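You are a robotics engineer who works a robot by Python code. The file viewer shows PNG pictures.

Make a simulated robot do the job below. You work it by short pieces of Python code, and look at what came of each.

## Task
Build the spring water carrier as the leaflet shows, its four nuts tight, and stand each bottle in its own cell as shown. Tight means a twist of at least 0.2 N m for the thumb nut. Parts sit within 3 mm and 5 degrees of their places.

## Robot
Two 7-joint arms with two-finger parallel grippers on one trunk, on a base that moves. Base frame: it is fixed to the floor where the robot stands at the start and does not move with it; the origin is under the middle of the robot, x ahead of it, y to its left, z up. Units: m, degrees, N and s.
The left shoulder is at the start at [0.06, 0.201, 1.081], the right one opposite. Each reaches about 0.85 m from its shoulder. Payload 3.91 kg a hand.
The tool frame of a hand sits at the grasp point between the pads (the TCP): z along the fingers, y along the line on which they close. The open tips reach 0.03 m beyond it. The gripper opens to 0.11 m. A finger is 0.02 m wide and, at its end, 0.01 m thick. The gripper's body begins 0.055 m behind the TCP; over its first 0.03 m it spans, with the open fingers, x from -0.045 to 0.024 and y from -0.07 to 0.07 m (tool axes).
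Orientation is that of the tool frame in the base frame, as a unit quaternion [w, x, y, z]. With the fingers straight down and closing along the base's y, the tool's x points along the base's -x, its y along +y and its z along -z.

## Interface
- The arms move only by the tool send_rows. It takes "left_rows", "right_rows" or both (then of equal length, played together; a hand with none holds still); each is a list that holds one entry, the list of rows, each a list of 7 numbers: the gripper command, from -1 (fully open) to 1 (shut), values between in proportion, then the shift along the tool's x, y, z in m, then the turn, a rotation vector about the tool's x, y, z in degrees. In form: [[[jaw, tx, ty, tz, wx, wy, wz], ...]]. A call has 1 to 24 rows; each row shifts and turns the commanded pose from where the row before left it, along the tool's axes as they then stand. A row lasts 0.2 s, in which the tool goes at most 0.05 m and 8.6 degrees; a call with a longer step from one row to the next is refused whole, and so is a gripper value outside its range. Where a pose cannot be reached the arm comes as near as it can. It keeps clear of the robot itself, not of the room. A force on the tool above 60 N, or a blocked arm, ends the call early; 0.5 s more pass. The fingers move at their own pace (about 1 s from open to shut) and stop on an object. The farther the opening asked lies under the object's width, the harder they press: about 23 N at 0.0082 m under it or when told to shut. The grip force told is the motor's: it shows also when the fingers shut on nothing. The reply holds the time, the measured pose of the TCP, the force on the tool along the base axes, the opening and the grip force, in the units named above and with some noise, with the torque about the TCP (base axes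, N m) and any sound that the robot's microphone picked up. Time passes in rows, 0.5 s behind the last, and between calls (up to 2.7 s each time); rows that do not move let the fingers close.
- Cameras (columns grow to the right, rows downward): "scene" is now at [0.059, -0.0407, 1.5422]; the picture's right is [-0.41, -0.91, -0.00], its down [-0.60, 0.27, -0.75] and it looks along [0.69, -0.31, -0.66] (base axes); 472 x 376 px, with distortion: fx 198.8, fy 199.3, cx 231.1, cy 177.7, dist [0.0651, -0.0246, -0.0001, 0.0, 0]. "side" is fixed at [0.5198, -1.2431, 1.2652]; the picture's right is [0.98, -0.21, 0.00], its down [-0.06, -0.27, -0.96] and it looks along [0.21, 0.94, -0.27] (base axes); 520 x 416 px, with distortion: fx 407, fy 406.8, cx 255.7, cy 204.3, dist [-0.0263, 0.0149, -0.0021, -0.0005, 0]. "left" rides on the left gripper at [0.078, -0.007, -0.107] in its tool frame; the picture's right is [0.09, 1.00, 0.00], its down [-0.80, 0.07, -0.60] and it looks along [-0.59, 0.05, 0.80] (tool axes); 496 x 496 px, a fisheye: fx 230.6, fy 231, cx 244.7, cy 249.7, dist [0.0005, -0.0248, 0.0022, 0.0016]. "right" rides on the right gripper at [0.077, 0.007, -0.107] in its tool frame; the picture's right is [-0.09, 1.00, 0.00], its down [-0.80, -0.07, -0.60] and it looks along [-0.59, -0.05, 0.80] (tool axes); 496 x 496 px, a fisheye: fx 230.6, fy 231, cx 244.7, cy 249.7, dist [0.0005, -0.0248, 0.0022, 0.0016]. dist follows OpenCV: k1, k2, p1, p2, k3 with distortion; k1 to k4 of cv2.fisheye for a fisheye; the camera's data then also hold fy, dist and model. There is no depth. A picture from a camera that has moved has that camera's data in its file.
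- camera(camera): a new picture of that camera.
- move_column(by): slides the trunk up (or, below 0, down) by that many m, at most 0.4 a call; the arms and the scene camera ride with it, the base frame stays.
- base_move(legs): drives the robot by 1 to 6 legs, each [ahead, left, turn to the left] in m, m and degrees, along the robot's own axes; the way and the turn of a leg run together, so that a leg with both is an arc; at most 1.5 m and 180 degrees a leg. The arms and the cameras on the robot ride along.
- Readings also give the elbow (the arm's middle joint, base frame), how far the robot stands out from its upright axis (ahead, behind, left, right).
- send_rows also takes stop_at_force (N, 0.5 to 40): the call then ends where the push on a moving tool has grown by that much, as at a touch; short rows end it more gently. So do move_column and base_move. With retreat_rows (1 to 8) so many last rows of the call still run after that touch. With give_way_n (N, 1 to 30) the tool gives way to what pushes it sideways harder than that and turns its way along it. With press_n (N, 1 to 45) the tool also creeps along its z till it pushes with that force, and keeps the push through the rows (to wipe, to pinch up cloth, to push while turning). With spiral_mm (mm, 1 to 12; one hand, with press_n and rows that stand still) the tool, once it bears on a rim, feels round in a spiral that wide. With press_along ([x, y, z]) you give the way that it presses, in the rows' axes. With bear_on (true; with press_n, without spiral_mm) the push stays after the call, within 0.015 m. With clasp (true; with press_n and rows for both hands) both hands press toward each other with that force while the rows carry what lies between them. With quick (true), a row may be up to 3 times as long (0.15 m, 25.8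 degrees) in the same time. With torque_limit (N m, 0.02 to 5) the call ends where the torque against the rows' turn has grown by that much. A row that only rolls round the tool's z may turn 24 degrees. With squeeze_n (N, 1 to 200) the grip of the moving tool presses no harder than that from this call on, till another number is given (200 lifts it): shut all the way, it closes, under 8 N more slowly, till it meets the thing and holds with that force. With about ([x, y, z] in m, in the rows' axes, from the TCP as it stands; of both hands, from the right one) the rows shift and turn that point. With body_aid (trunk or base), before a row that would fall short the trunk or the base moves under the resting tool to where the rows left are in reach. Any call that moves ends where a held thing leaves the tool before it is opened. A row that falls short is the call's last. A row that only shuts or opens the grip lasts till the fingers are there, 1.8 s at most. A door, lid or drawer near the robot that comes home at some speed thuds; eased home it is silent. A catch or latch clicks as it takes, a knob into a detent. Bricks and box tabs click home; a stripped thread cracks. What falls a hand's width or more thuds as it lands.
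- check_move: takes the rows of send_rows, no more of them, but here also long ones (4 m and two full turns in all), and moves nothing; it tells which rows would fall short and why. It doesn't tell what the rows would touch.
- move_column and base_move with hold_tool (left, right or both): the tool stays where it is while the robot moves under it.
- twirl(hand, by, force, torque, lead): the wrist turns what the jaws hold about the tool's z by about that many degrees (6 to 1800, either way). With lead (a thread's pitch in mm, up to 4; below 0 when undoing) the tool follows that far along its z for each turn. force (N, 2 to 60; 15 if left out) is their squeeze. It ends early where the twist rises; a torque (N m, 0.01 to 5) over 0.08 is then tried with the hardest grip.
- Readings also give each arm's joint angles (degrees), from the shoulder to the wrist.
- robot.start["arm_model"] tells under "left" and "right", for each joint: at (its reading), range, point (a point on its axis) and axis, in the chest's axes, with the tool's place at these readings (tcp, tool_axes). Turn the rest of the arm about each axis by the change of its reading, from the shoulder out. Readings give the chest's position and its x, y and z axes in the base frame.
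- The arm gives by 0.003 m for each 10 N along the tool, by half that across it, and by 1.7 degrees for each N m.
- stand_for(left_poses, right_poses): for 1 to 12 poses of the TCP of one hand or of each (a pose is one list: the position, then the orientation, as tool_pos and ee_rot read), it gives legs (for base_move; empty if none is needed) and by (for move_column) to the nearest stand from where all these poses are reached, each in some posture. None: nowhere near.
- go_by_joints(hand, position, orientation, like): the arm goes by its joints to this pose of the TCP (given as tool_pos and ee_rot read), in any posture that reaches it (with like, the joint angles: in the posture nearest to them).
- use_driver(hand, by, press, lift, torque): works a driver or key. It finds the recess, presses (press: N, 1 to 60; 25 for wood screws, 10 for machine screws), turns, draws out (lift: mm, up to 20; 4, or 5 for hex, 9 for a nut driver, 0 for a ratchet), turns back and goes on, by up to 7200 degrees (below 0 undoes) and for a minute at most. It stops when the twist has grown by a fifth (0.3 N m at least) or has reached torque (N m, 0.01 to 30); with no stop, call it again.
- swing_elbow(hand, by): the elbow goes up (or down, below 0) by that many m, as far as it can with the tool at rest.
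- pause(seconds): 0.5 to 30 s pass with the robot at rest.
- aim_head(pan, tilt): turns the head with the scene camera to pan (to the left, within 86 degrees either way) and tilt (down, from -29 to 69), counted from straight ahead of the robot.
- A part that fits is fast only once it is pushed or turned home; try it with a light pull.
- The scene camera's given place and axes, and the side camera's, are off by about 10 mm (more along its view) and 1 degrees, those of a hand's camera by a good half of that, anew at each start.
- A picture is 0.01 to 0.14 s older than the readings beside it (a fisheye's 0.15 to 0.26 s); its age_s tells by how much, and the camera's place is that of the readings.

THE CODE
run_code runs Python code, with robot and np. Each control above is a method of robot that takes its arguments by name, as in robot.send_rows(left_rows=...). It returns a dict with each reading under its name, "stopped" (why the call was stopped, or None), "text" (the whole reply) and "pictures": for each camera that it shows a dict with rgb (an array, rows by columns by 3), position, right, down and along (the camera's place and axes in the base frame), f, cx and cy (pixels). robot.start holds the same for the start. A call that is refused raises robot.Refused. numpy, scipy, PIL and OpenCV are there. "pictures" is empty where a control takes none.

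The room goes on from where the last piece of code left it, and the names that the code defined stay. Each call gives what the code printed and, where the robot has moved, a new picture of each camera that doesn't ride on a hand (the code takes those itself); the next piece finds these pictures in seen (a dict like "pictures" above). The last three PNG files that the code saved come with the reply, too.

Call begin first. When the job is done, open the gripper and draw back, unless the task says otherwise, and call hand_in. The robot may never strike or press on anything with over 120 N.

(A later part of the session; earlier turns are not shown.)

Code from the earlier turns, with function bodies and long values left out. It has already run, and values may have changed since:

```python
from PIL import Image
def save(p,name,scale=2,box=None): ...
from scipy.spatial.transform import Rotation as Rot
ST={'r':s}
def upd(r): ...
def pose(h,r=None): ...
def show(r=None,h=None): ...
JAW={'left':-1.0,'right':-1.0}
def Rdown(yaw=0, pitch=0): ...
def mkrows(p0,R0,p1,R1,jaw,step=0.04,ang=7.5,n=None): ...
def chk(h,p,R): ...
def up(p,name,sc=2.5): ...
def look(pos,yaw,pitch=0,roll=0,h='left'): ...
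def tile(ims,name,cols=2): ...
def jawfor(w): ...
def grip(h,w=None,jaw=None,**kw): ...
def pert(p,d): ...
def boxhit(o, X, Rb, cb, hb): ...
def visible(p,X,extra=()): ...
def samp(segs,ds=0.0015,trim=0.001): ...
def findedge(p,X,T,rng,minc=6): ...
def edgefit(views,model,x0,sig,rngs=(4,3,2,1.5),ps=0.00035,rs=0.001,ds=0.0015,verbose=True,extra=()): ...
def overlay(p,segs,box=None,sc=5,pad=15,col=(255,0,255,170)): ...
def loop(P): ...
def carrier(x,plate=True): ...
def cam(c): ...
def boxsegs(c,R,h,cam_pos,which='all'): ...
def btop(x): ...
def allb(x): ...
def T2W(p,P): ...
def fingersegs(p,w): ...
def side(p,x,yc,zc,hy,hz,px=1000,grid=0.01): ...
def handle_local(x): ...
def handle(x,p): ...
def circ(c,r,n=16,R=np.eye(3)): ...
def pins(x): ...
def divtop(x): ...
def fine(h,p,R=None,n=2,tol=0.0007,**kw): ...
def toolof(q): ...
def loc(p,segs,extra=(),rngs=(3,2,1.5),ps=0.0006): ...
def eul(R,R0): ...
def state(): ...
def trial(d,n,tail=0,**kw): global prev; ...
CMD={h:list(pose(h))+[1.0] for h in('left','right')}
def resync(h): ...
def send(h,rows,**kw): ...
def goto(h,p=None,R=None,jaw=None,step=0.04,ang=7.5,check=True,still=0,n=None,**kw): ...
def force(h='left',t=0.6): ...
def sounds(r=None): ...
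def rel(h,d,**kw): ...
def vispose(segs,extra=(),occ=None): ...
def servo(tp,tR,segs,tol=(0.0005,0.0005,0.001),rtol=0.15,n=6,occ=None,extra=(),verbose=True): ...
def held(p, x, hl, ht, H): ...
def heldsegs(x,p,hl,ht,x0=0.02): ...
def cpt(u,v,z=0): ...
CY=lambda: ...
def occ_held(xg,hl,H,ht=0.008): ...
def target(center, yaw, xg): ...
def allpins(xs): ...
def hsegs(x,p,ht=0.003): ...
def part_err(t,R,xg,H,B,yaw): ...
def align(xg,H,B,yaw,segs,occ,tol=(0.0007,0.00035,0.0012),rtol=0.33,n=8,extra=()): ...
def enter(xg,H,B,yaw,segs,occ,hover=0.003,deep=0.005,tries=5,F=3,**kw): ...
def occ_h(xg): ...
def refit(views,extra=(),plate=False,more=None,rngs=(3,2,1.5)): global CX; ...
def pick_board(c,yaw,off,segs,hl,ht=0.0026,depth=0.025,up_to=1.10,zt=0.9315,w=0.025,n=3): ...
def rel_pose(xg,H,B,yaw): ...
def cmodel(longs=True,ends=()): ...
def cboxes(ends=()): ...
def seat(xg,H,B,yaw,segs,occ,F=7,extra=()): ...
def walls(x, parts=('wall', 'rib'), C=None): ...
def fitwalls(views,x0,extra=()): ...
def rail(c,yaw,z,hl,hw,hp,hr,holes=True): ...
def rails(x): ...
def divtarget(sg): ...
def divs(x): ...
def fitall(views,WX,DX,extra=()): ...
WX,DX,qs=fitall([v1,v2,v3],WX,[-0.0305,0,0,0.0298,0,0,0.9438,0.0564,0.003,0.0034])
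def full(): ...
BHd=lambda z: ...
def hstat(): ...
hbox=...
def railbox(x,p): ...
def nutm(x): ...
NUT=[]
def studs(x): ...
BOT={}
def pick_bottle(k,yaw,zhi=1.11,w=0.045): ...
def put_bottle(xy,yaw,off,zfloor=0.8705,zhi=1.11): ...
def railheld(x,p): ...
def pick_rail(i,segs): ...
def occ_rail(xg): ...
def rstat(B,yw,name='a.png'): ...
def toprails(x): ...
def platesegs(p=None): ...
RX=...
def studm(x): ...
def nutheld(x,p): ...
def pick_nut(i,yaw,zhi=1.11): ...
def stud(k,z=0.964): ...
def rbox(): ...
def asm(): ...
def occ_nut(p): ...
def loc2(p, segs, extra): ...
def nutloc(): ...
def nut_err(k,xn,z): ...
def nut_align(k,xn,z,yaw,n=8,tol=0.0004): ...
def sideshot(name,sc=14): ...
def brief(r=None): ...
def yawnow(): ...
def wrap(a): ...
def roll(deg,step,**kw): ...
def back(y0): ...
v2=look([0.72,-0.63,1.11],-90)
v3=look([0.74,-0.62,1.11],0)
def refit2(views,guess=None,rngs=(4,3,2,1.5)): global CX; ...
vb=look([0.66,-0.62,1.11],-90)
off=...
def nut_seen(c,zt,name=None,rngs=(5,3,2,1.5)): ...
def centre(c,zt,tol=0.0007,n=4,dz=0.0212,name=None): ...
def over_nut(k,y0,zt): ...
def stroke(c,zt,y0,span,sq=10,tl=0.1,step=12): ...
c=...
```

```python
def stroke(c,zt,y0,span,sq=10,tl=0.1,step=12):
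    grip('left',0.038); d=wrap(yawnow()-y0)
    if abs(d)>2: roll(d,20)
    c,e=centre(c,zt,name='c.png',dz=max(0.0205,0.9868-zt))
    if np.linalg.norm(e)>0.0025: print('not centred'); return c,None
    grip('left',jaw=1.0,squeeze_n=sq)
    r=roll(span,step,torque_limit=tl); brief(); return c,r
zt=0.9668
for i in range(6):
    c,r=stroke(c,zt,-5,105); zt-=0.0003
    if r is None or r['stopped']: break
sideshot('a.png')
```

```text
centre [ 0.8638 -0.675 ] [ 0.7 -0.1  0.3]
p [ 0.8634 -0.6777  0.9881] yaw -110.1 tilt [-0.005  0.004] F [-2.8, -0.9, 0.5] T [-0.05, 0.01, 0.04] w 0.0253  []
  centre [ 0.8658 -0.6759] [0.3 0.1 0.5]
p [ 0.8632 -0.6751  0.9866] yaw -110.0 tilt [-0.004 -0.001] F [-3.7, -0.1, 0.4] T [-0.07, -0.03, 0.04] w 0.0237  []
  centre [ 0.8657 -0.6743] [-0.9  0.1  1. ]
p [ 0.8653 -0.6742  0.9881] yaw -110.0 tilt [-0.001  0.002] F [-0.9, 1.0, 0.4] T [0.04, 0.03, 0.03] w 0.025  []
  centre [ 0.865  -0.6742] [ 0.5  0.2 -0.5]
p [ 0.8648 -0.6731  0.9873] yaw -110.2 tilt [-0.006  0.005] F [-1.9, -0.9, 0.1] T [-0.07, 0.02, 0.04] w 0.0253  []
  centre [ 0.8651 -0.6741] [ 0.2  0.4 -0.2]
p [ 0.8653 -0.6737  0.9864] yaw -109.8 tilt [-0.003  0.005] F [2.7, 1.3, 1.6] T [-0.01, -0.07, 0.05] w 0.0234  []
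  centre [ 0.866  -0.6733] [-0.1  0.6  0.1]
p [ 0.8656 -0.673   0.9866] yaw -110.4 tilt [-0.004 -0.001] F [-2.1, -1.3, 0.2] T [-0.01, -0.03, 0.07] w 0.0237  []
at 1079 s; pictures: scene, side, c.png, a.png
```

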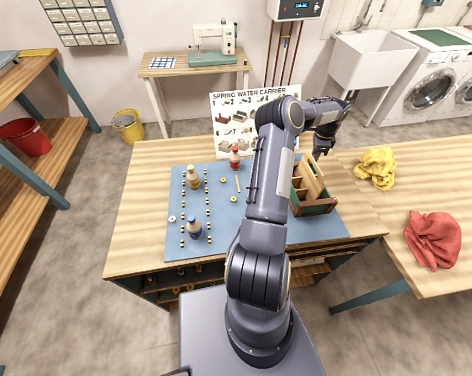

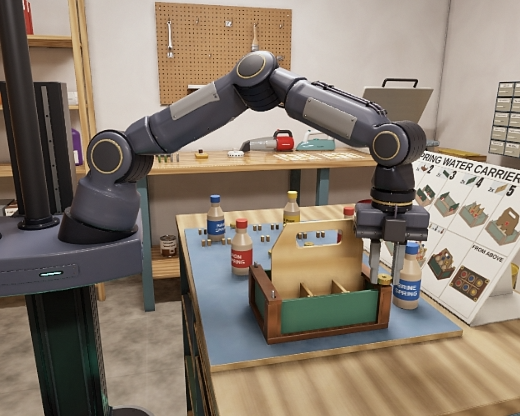

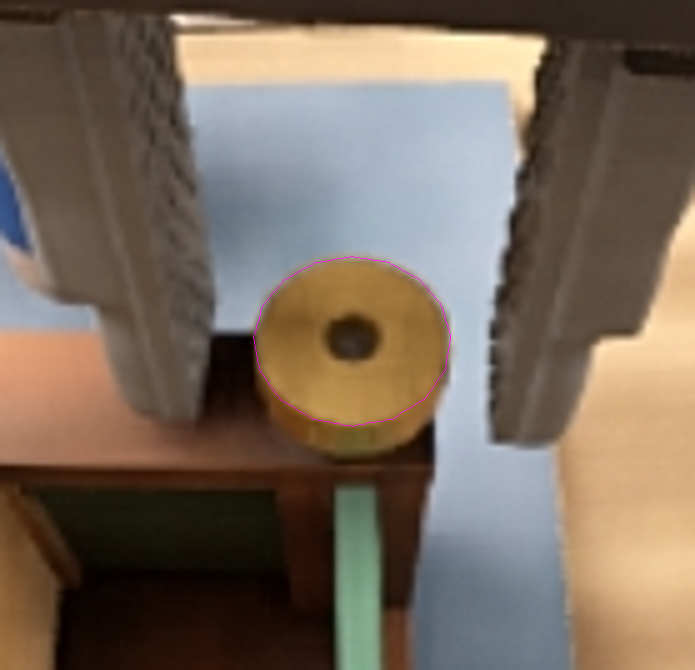

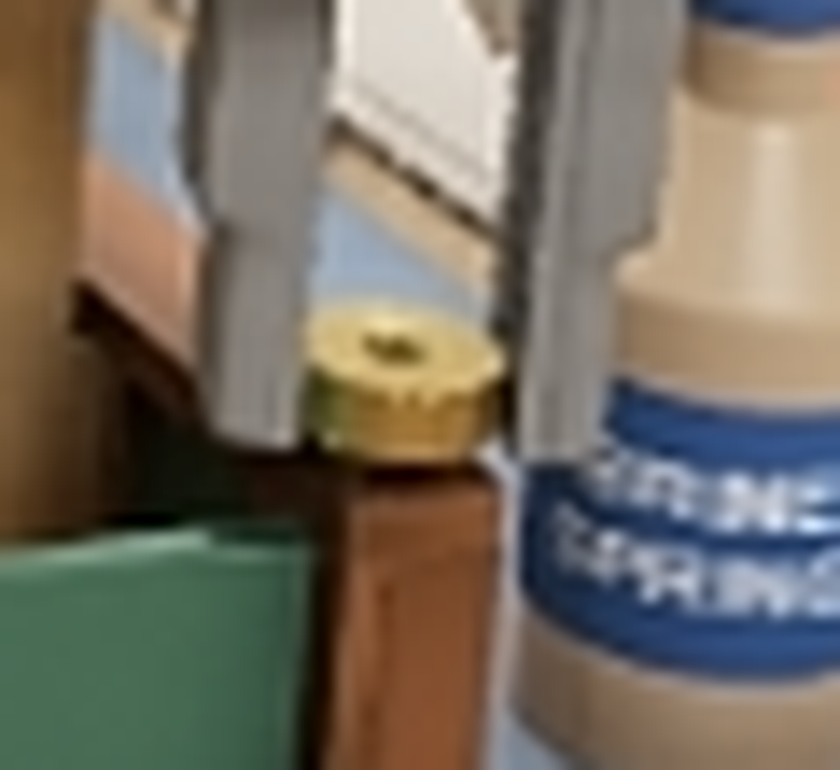

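```python
zt=0.9655
for i in range(8):
    c,r=stroke(c,zt,-5,105); zt-=0.00023
    if r is None or r['stopped']: break
sideshot('a.png')
```

```text
centre [ 0.8665 -0.6731] [ 0.3 -0.3 -0. ]
p [ 0.8668 -0.6731  0.9873] yaw -80.3 tilt [-0.003 -0.   ] F [-0.1, -1.3, -0.1] T [-0.02, -0.05, -0.07] w 0.0239 stopped in row 7 (left hand): the torque grew by the amount asked; the commanded pose is now the measured one []
at 1086 s; pictures: scene, side, c.png, a.png
```

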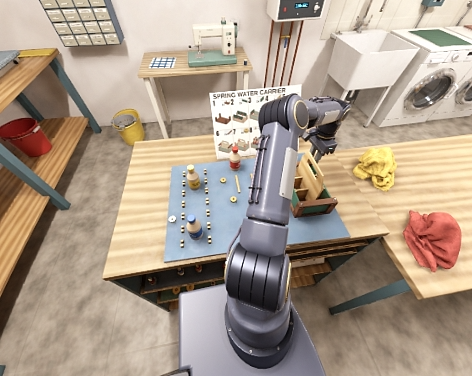

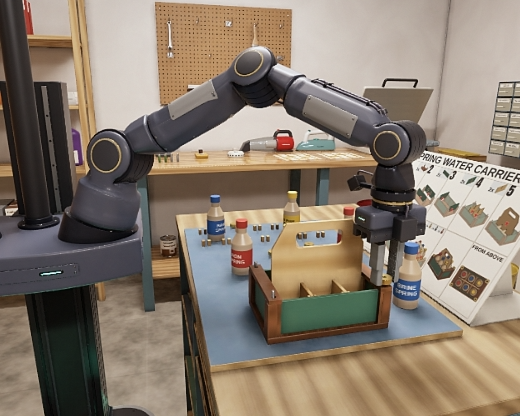

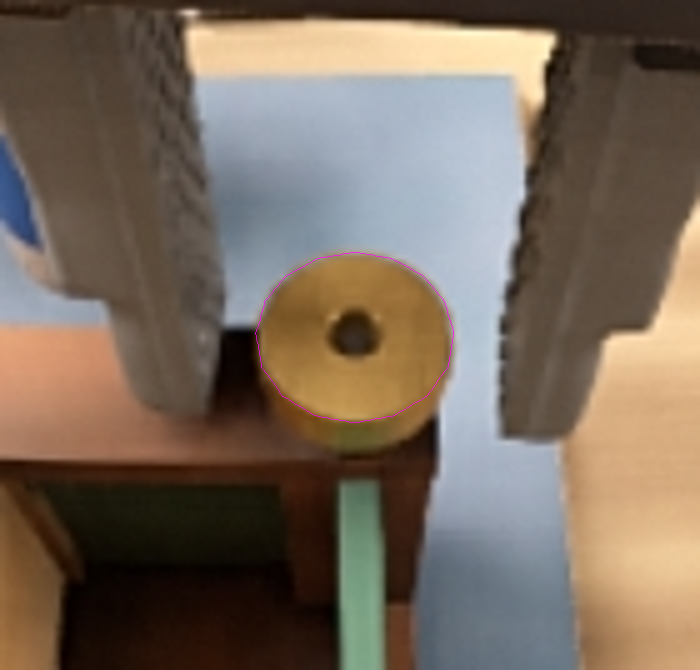

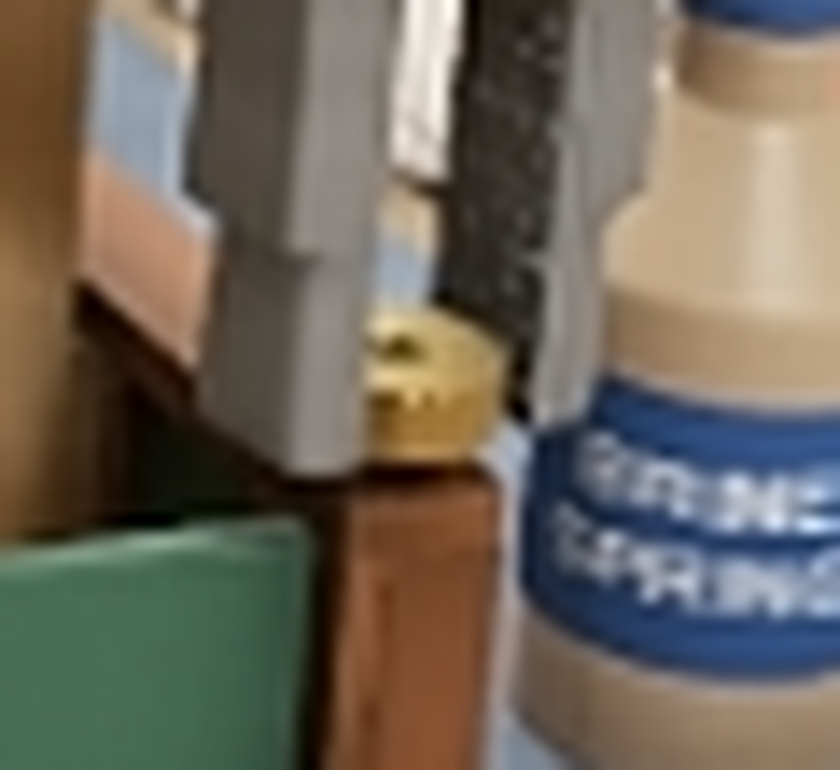

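```python
def tz(n=6):
    v=[upd(robot.pause(seconds=0.5))['left_ft_torque'][2] for _ in range(n)]; return float(np.mean(v))
def tighten(c,zt,y0,goal=0.30,maxdeg=100,step=4):
    grip('left',0.038); d=wrap(yawnow()-y0)
    if abs(d)>2: roll(d,20)
    c,e=centre(c,zt,name='c.png',dz=max(0.0205,0.9863-zt))
    b=tz(8); p0=cam('left'); print('free torque',round(b,3))
    grip('left',jaw=1.0,squeeze_n=200); done=0; log=[]
    while done<maxdeg:
        r=roll(step,step); done+=step; T=tz(4)-b; log.append((done,round(T,3),r['left_gripper_width']))
        if T>goal-0.02:
            T=tz(10)-b; log.append(('mean',round(T,3)))
            if T>=goal-0.02: break
        if len(log)>3 and T>0.12 and T<log[-4][1]+0.005: print('torque no longer grows'); break
    print(log); brief(); return c,T
sd0=cam('side')
c,T=tighten(c,0.9655,-15,maxdeg=40)
sd1=cam('side');tile([Image.fromarray(x['rgb']).crop((240,210,430,350)).resize((760,560),Image.LANCZOS) for x in(sd0,sd1)],'a.png',2)
```

```text
centre [ 0.8656 -0.6734] [ 0.4 -0.4 -0.3]
free torque 0.0
resync [-2.3103  2.5059  0.4696] [ 0.0243 -0.1443  0.9854]
resync [0.7 0.2 0.6] [-0.2038  0.0879 -0.8529]
[(4, 0.035, 0.0247), (8, 0.048, 0.0247), (12, 0.033, 0.0247), (16, 0.013, 0.0247), (20, 0.018, 0.0246), (24, 0.015, 0.0248), (28, -0.015, 0.0241), (32, -0.03, 0.0234), (36, 0.02, 0.0233), (40, 0.003, 0.0233)]
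p [ 0.8643 -0.6719  0.9871] yaw -55.3 tilt [-0.005  0.003] F [0.1, 1.2, 0.0] T [0.02, 0.02, 0.0] w 0.0233  []
at 1121 s; pictures: scene, side, c.png, a.png
```

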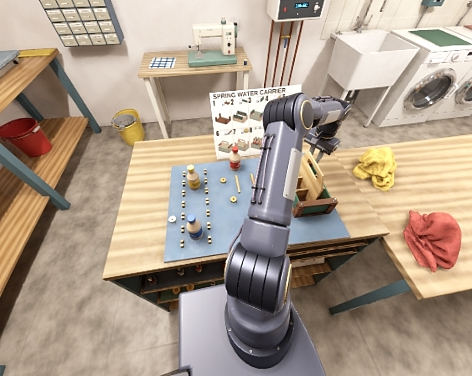

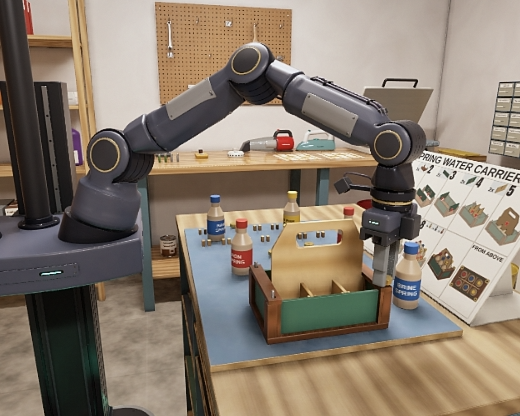

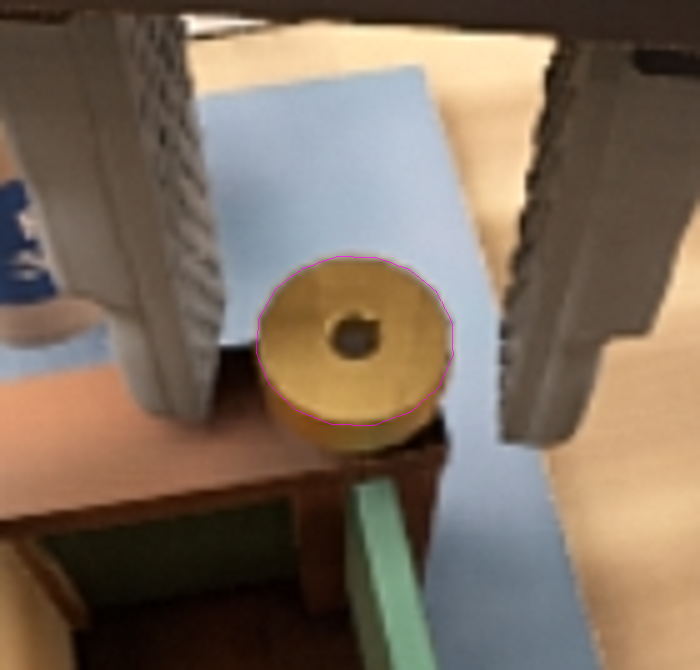

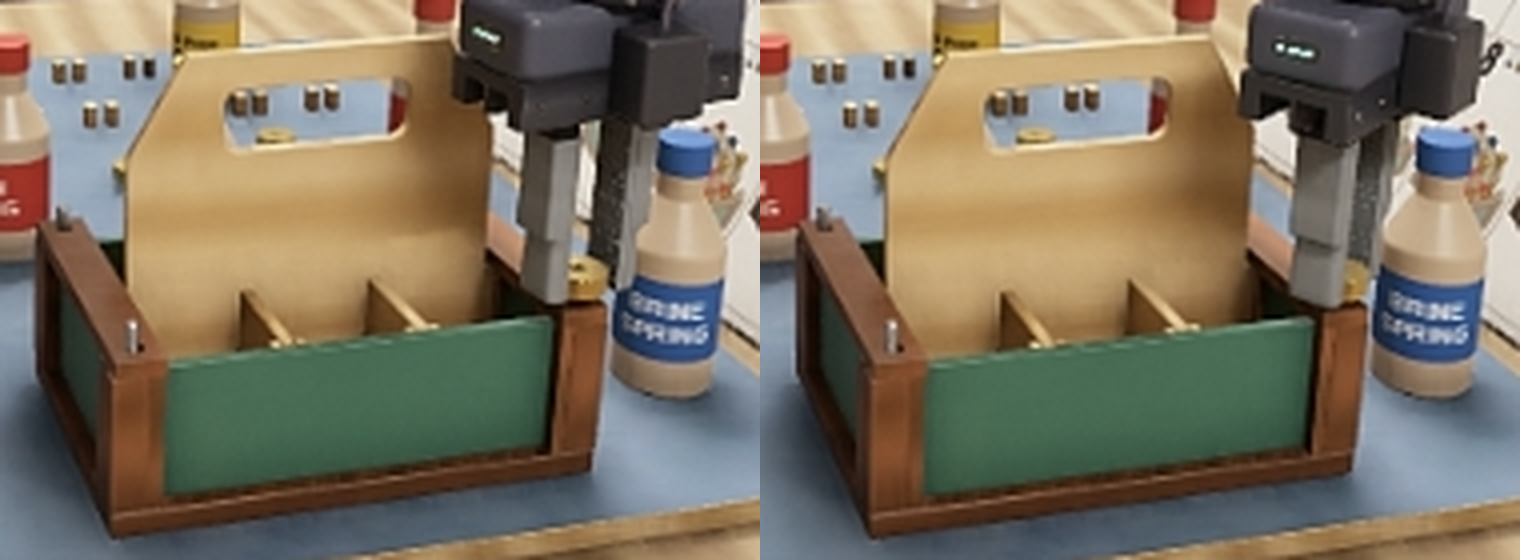

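```python
zt=0.9652
def rundown(c,zt,y0,span,n,tl=0.15,sq=15):
    for i in range(n):
        c,r=stroke(c,zt,y0,span,sq=sq,tl=tl); zt=max(0.9623,zt-0.0008*span/360)
        if r is None: return c,zt,False
        if r['stopped']: return c,zt,True
    return c,zt,False
c,zt,hit=rundown(c,zt,-5,105,8);print(zt,hit)
sideshot('a.png')
```

```text
centre [ 0.8649 -0.6737] [-0. -0.  0.]
p [ 0.8653 -0.6743  0.9868] yaw -25.1 tilt [-0.003  0.003] F [0.2, -1.5, -0.2] T [0.02, -0.01, -0.08] w 0.0236 stopped in row 4 (left hand): the torque grew by the amount asked; the commanded pose is now the measured one []
0.9649666666666666 True
at 1127 s; pictures: scene, side, c.png, a.png
```

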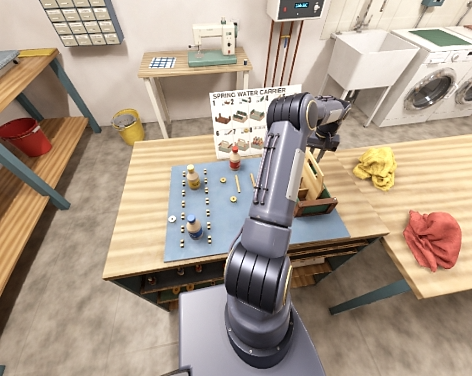

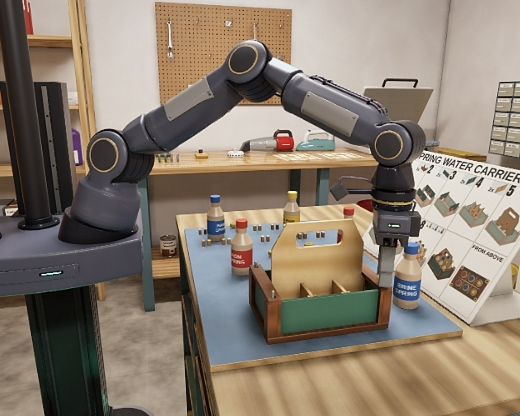

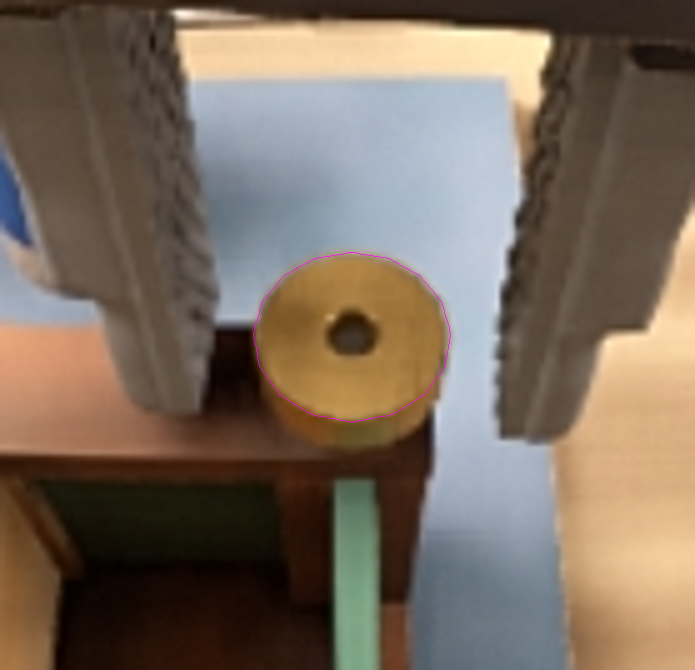

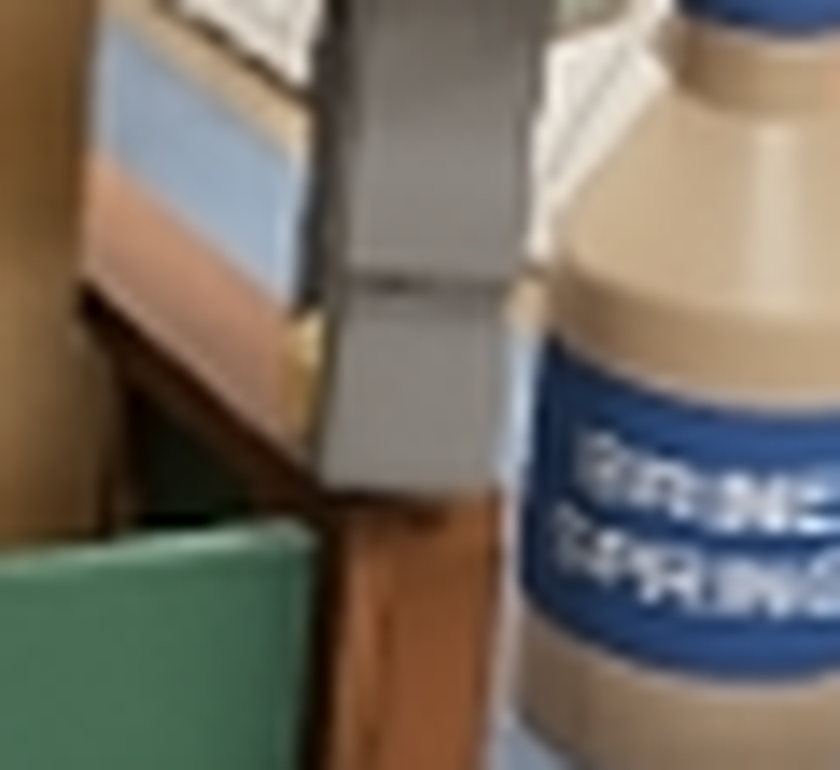

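```python
def regrip(c,zt,y0):
    grip('left',0.038); d=wrap(yawnow()-y0)
    if abs(d)>2: roll(d,20)
    c,e=centre(c,zt,name='c.png',dz=max(0.0205,0.9863-zt))
    grip('left',jaw=1.0,squeeze_n=200); return c
def ladder(yend,limits,step=3):
    for tl in limits:
        y=yawnow(); room=wrap(y-yend)
        if room<6: print('no room'); return None
        b=tz(3); r=roll(min(room,24*step),step,torque_limit=tl)
        print('limit',tl,'base',round(b,3),'turned',round(wrap(y-yawnow()),1),'T',r['left_ft_torque'][2],'w',r['left_gripper_width'],'stopped' if r['stopped'] else 'free',[l for l in sounds(r) if not l.startswith('left joints') and l!=r['stopped']])
        if not r['stopped']: return None
    return True
c=regrip(c,0.9652,-5)
sd0=cam('side')
ladder(-110,[0.1,0.15,0.2,0.25])
sd1=cam('side');tile([Image.fromarray(x['rgb']).crop((240,210,430,350)).resize((760,560),Image.LANCZOS) for x in(sd0,sd1)],'a.png',2)
```

```text
centre [ 0.8647 -0.6742] [ 0.7 -0.1 -0.8]
limit 0.1 base -0.013 turned 1.0 T -0.07 w 0.0248 stopped []
limit 0.15 base 0.01 turned 25.6 T -0.08 w 0.0234 stopped []
limit 0.2 base -0.03 turned 10.3 T -0.11 w 0.0234 stopped []
limit 0.25 base -0.02 turned 21.6 T -0.1 w 0.0234 stopped []
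at 1147 s; pictures: scene, side, c.png, a.png
```

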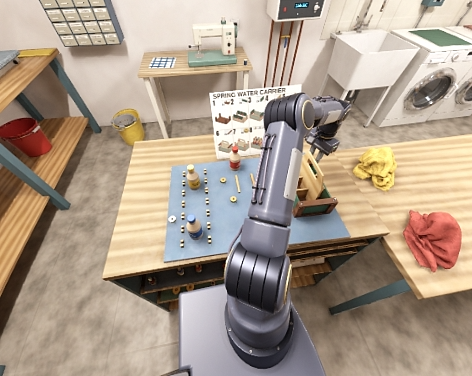

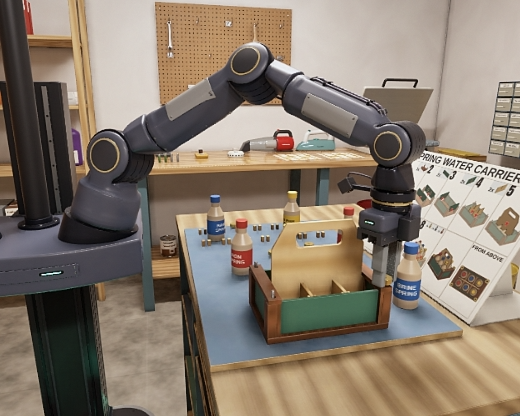

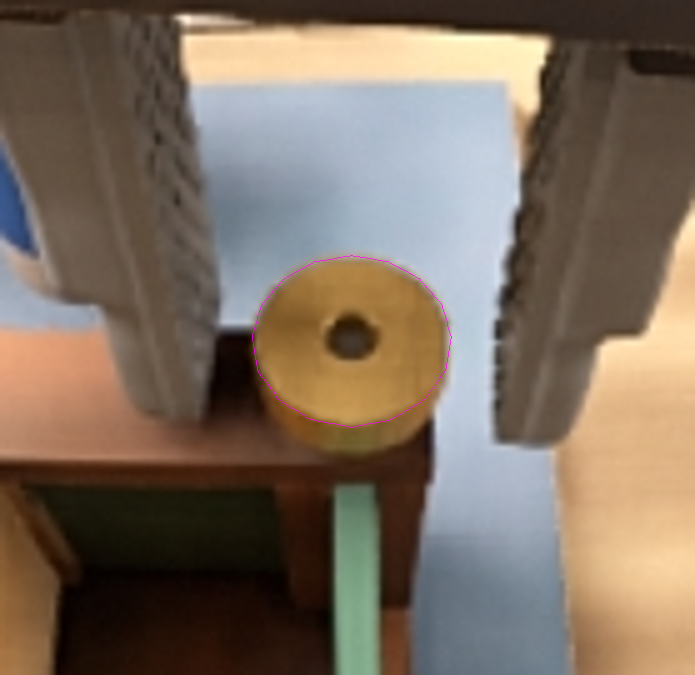

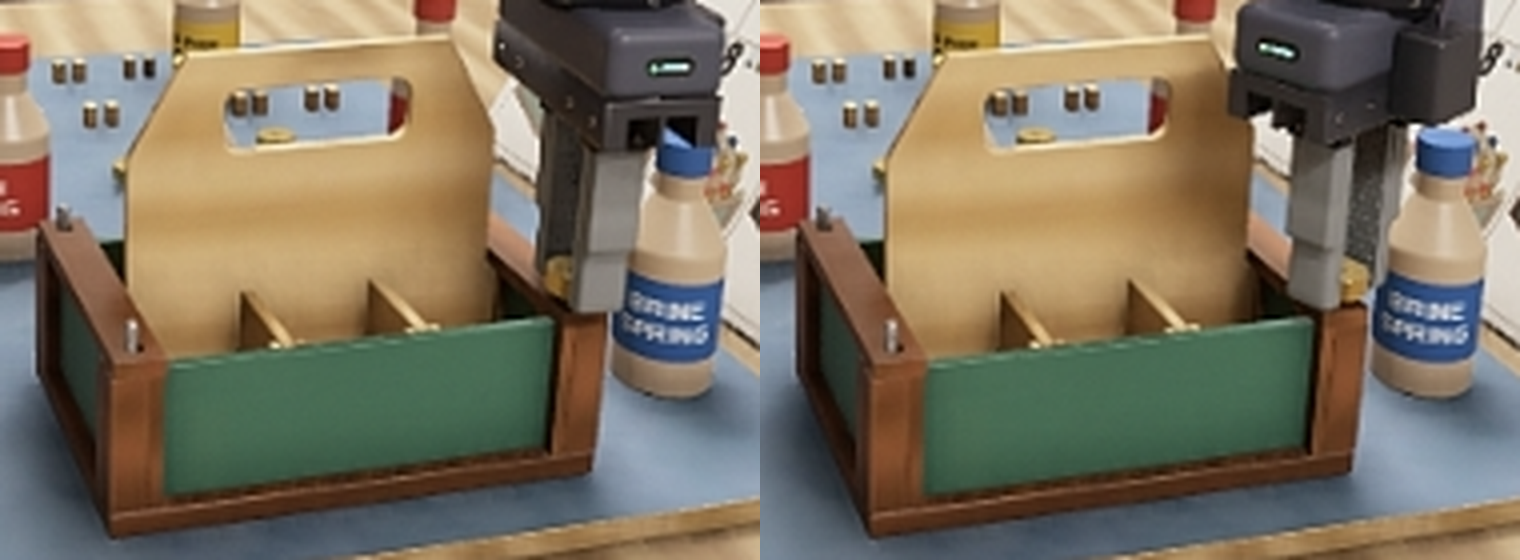

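```python
c=regrip(c,0.9651,-5)
sd0=cam('side')
ladder(-110,[0.25,0.3,0.34])
sd1=cam('side');tile([Image.fromarray(x['rgb']).crop((240,210,430,350)).resize((760,560),Image.LANCZOS) for x in(sd0,sd1)],'a.png',2)
```

```text
centre [ 0.865  -0.6736] [-0.6 -0.   0.1]
limit 0.25 base 0.027 turned 14.5 T -0.13 w 0.0234 stopped []
limit 0.3 base -0.033 turned 18.2 T -0.15 w 0.0234 stopped []
limit 0.34 base -0.043 turned 17.0 T -0.15 w 0.0235 stopped []
at 1162 s; pictures: scene, side, c.png, a.png
```

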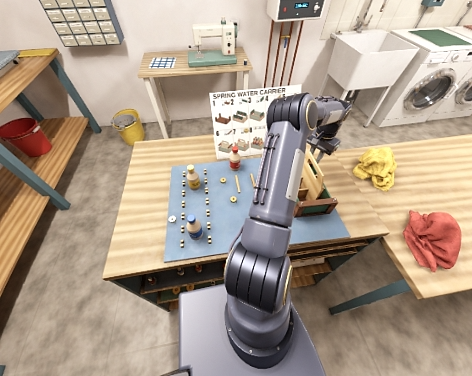

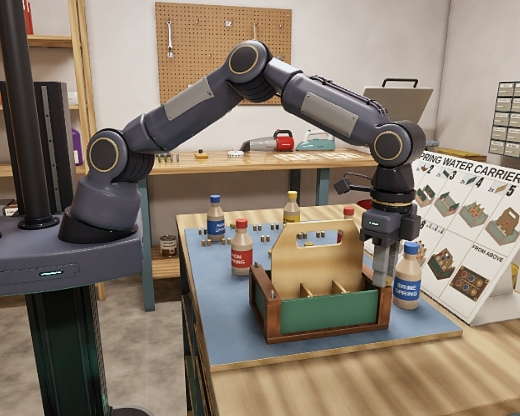

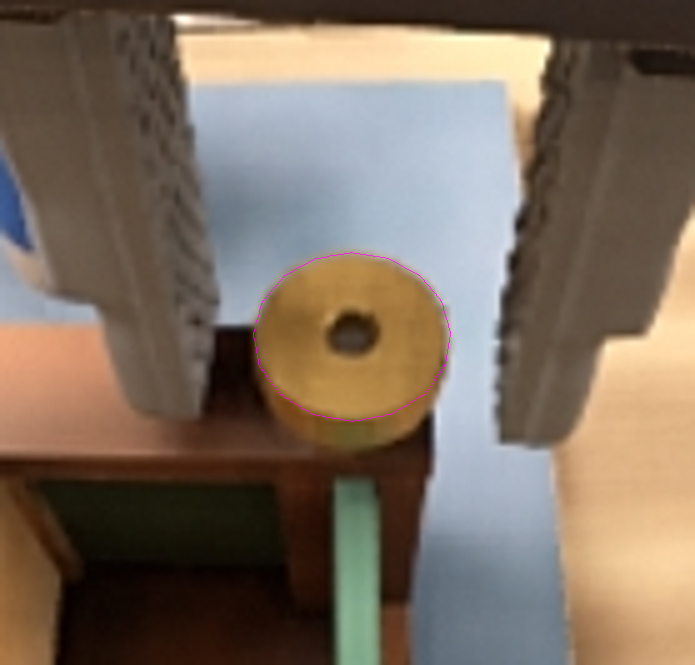

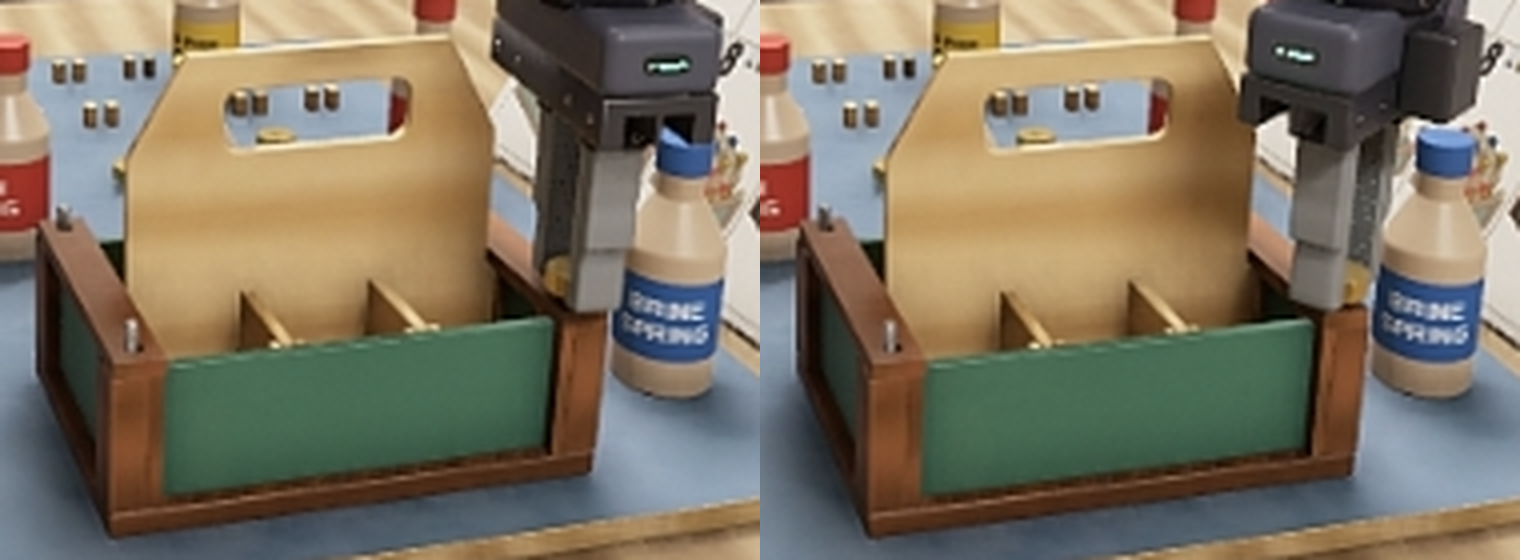

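```python
ladder(-110,[0.38])
grip('left',0.04);upd(robot.pause(seconds=0.5))
rel('left',[0,0,0.03],step=0.006,stop_at_force=4,check=False);rel('left',[0,0,0.095],step=0.015,check=False)
v1=look([0.82,-0.66,1.11],-90);v2=look([0.80,-0.60,1.11],-150)
qs=refit2([v1,v2])
c=stud('FR')
xN,q2,_=edgefit([v1,v2],lambda x:circ(x,0.013,24)+circ(x,0.0034,8)+toprails(RX)+divs(DX),[c[0],c[1],0.965],[.0004,.0004,.002],extra=[hbox()],rngs=(3,2,1.5));print(xN-c)
overlay(q2[0],asm()+circ(xN,0.013),sc=4).save('b.png')
xn=pick_nut(0,-90)
```

```text
limit 0.38 base -0.057 turned 9.8 T -0.04 w 0.0235 stopped []
402 [ 0.8206 -0.6584  1.1089] 0.5 [56.0, 27.8, 26.4, 64.2, -29.0, 80.1, -33.4]
403 [ 0.8011 -0.6007  1.1091] 0.2 [69.6, 18.9, 34.8, 78.7, -27.4, 74.4, -95.4]
carrier [ 0.7668 -0.6154  0.0031] moved [ 1.87 -0.3  -0.59]
x [0.86509, -0.67498, 0.96599]
sd [0.00013, 0.00027, 0.00064] n [355, 294] med 0.3
[ 0.     -0.0003  0.002 ]
  servo [ 1.82  0.06 -0.14] [-0.22  0.02 -0.04]
  servo [-0.92 -0.28 -0.62] [ 0.29 -0.02 -0.06]
  servo [-0.82 -0.44 -0.37] [ 0.3   0.01 -0.01]
  servo [ 0.63  0.46 -0.49] [-0.26  0.09 -0.  ]
  servo [ 0.34  0.38 -0.24] [-0.26  0.08 -0.  ]
[0.68 0.3  2.11]
left p [ 0.8697 -0.2909  0.9058] z [-0.     0.003 -1.   ] yaw -89.7 F [1.4, 0.5, 2.1] T [0.0, 0.0, -0.01] w 0.0248 gf 23.4 q [101.0, 29.8, 12.9, 92.0, -10.0, 39.0, -86.7]
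weight [ 0.08  0.   -0.38]
x [-2e-05, -3e-05, 0.01952]
sd [0.00026, 0.00016, 0.00041] n [38] med 0.29
at 1200 s; pictures: scene, side, b.png, c.png, a.png
```

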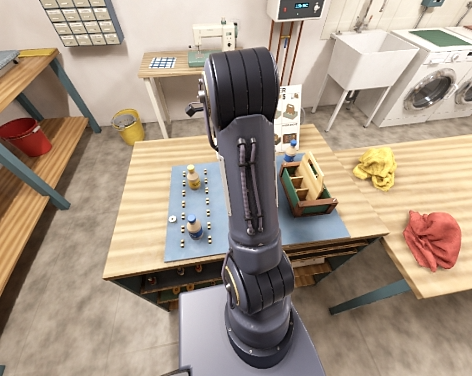

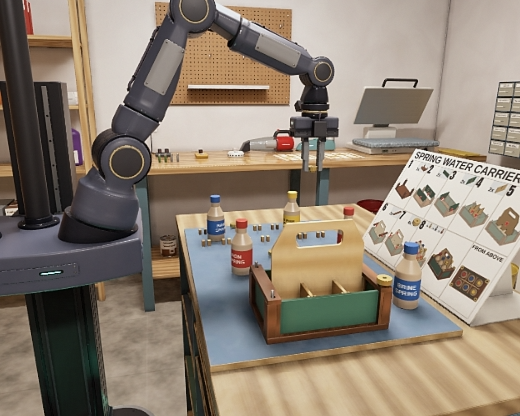

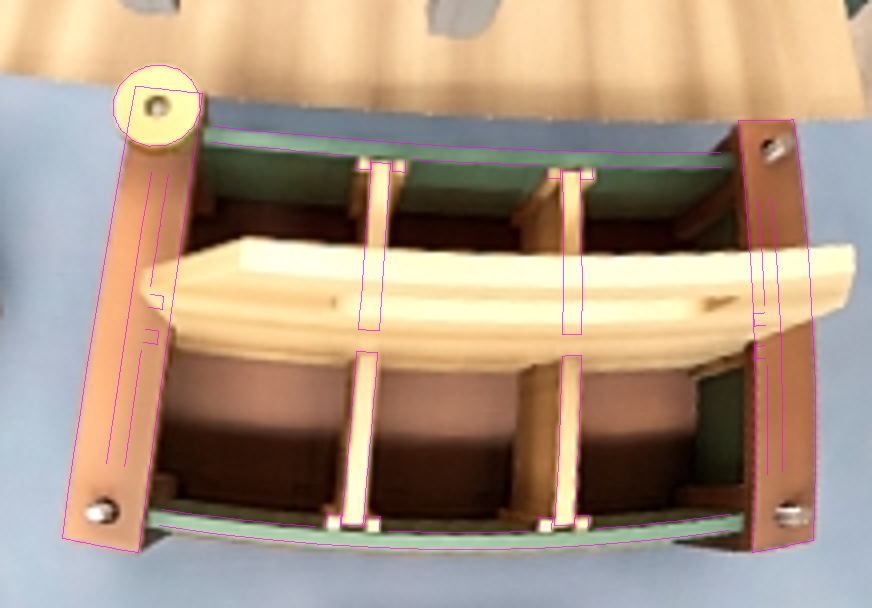

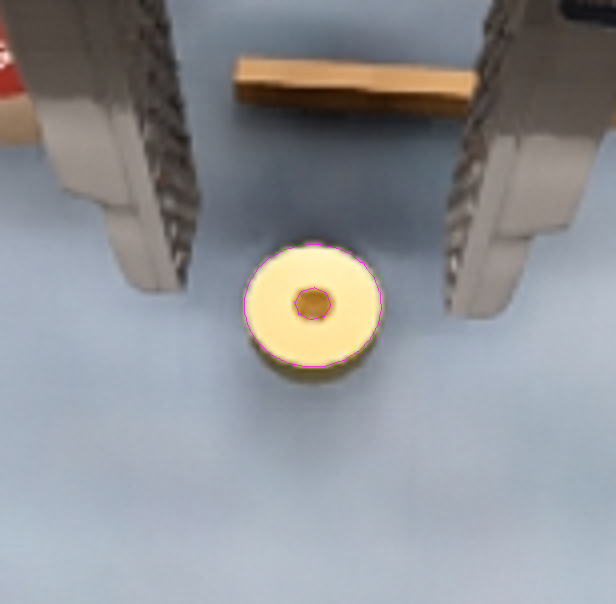

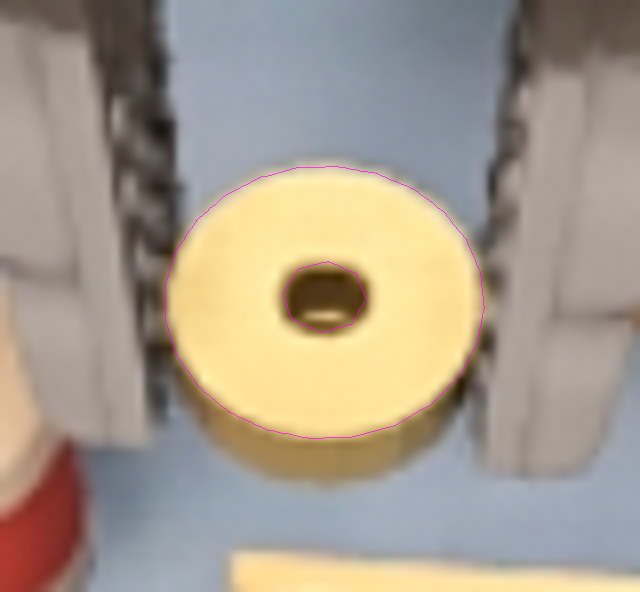

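```python
print(xn, CMD['left'], BOT, NUT)
p=cam('left'); save(p,'a.png') if False else None
from PIL import Image
Image.fromarray(p['rgb']).resize((992,992)).save('a.png')
s=cam('scene'); Image.fromarray(s['rgb']).resize((944,752)).save('b.png')
show(h='left')
```

```text
[-0.     -0.      0.0195  0.      0.      0.    ] [array([ 0.8709, -0.2908,  1.1101]), array([[-0.0031,  1.    ,  0.0002],
       [ 1.    ,  0.0031,  0.0029],
       [ 0.0029,  0.0002, -1.    ]]), np.float64(0.33958228405382207)] {'red2': array([ 0.9469, -0.3544,  0.9955]), 'yel2': array([ 0.86  , -0.1675,  0.9954]), 'blue2': array([ 0.9528, -0.6122,  0.9957]), 'blue1': array([ 0.64  , -0.1695,  0.9954]), 'yel1': array([ 0.765 , -0.455 ,  0.9954])} [array([ 0.8704, -0.2914,  0.886 ,  0.0131,  0.0033]), array([ 0.8737, -0.4868,  0.8856,  0.0128,  0.0035]), array([ 0.7648, -0.3234,  0.8857,  0.013 ,  0.0035]), array([ 0.7059, -0.0819,  0.8852,  0.0131,  0.0033])]
left p [ 0.8717 -0.2898  1.1101] z [-0.     0.003 -1.   ] yaw -89.7 F [-0.3, 0.3, -0.3] T [0.01, 0.01, 0.03] w 0.0248 gf 23.3 q [103.8, 8.8, 13.5, 83.1, -2.1, 68.3, -92.9]
at 1200 s; pictures: a.png, b.png
```

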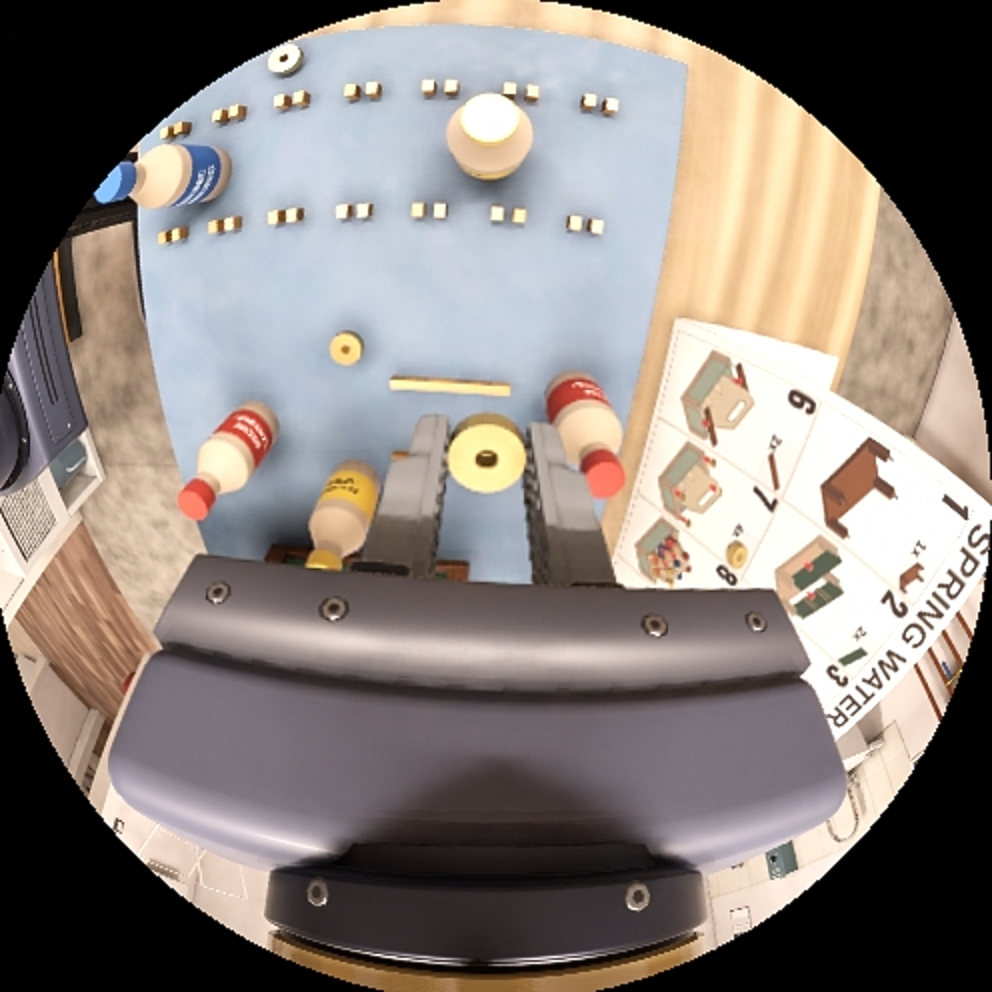

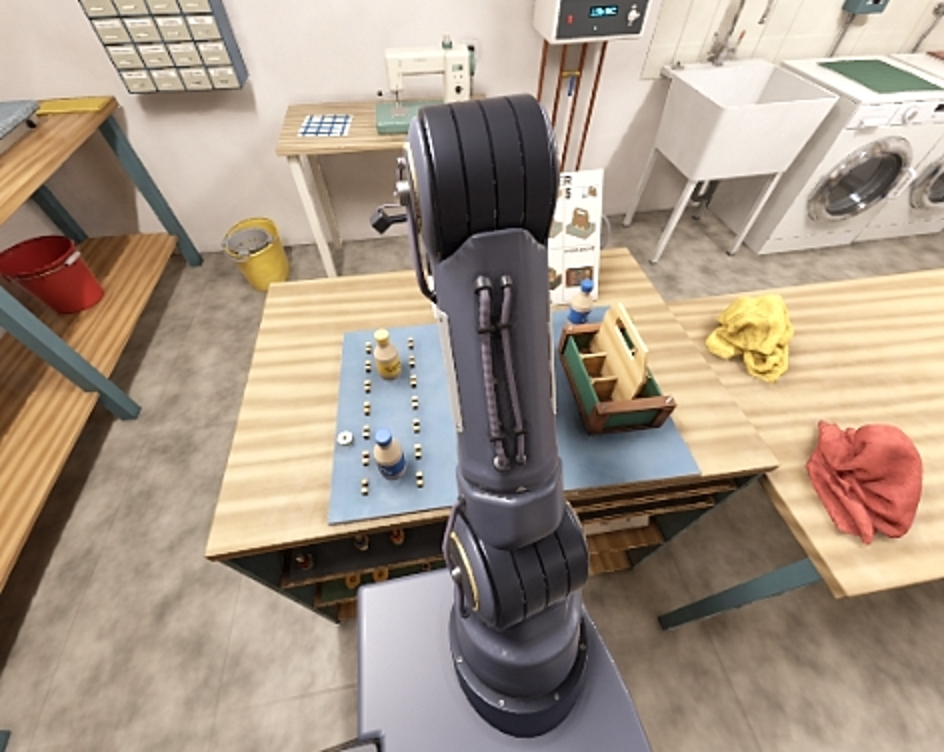

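```python
BOT['red1']=np.array([0.670,-0.400,0.9954])
c=stud('FL'); print(c)
goto('left',[c[0],-0.42,1.115],Rdown(10),step=0.03,check=False)
goto('left',[c[0],c[1],1.115],Rdown(115),step=0.03,check=False); show(h='left')
upd(robot.pause(seconds=0.5));p=cam('left'); up(p,'a.png',2)
print(ST['r']['left_elbow'] if 'left_elbow' in ST['r'] else [k for k in ST['r']])
```

```text
[ 0.8648 -0.5549  0.964 ]
left p [ 0.8631 -0.5544  1.1159] z [ 0.006  0.001 -1.   ] yaw 115.1 F [-0.7, -0.4, 0.6] T [0.03, 0.0, 0.03] w 0.0248 gf 23.2 q [57.7, 18.9, 5.4, 70.4, -14.3, 74.7, 151.3]
[0.6166, -0.3757, 1.4016]
at 1207 s; pictures: scene, side, a.png
```

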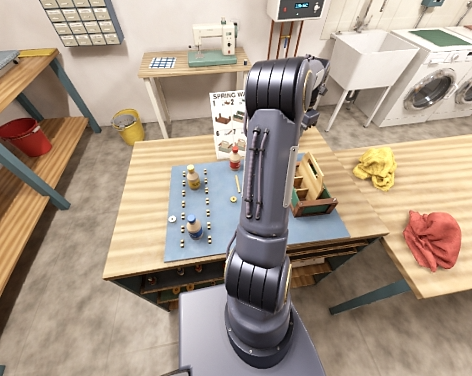

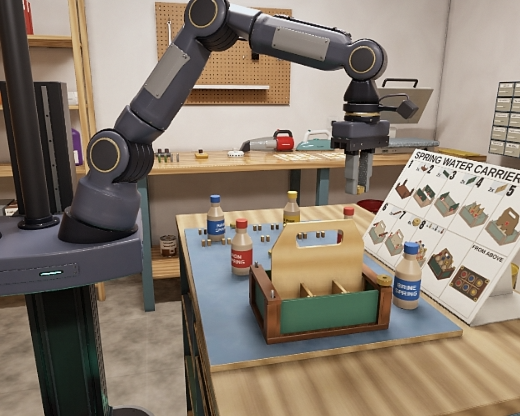

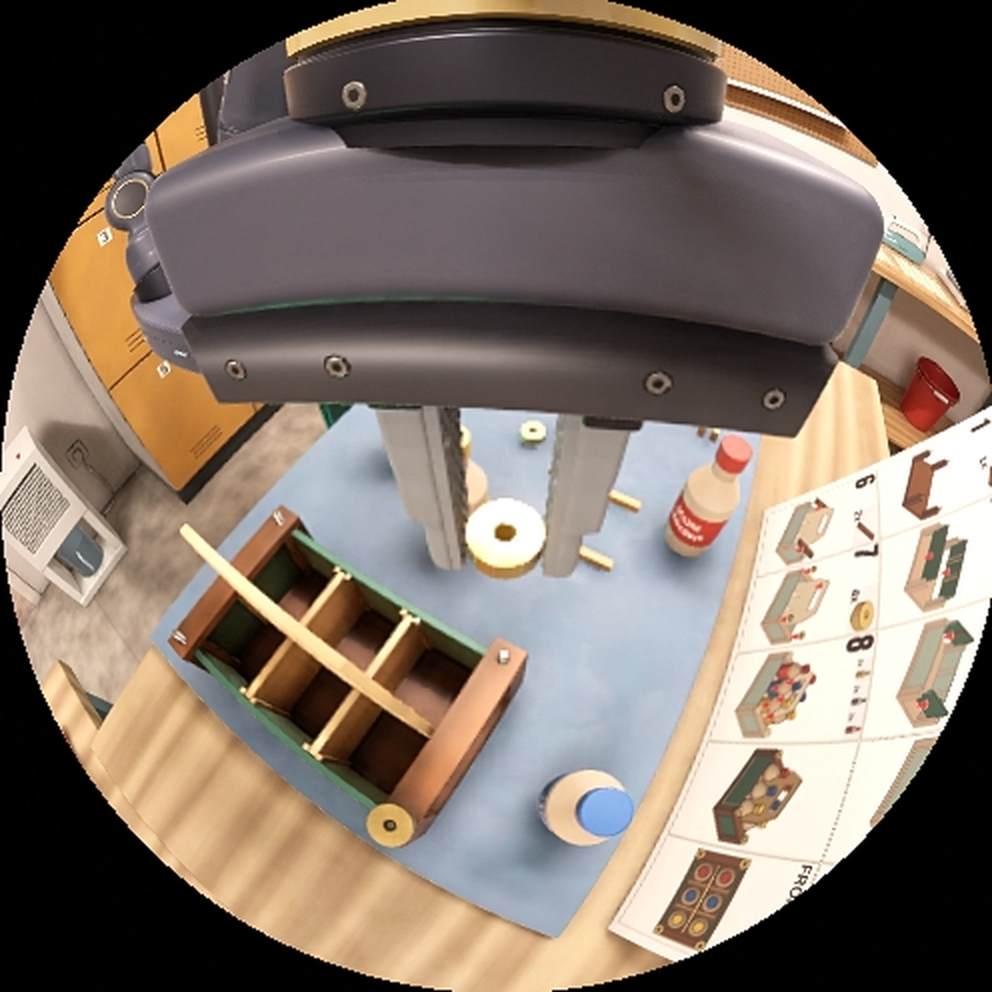

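```python
c=stud('FL')
goto('left',[c[0],c[1],1.02],Rdown(115),step=0.012,stop_at_force=3,check=False)
t,R,q=nutloc(); print(t, q['tp2']-pose('left')[0])
overlay(q,asm(),sc=3).save('a.png')
e,q=nut_align('FL',xn,0.967,115)
overlay(q,asm()+circ(stud('FL'),0.003,8),sc=3).save('b.png'); sideshot('c.png'); brief()
```

```text
[ 0.8652 -0.5539  1.0209] [-0.0006  0.001   0.    ]
  nut [ 0.52  1.03 19.51] [ 0.05 -0.28  0.04]
  nut [-0.14 -0.06  0.92] [ 0.08 -0.24  0.01]
p [ 0.8644 -0.5558  1.0024] yaw 115.1 tilt [0.006 0.001] F [-0.4, -0.1, -1.0] T [-0.01, 0.03, 0.03] w 0.0248  []
at 1215 s; pictures: scene, side, a.png, b.png, c.png
```

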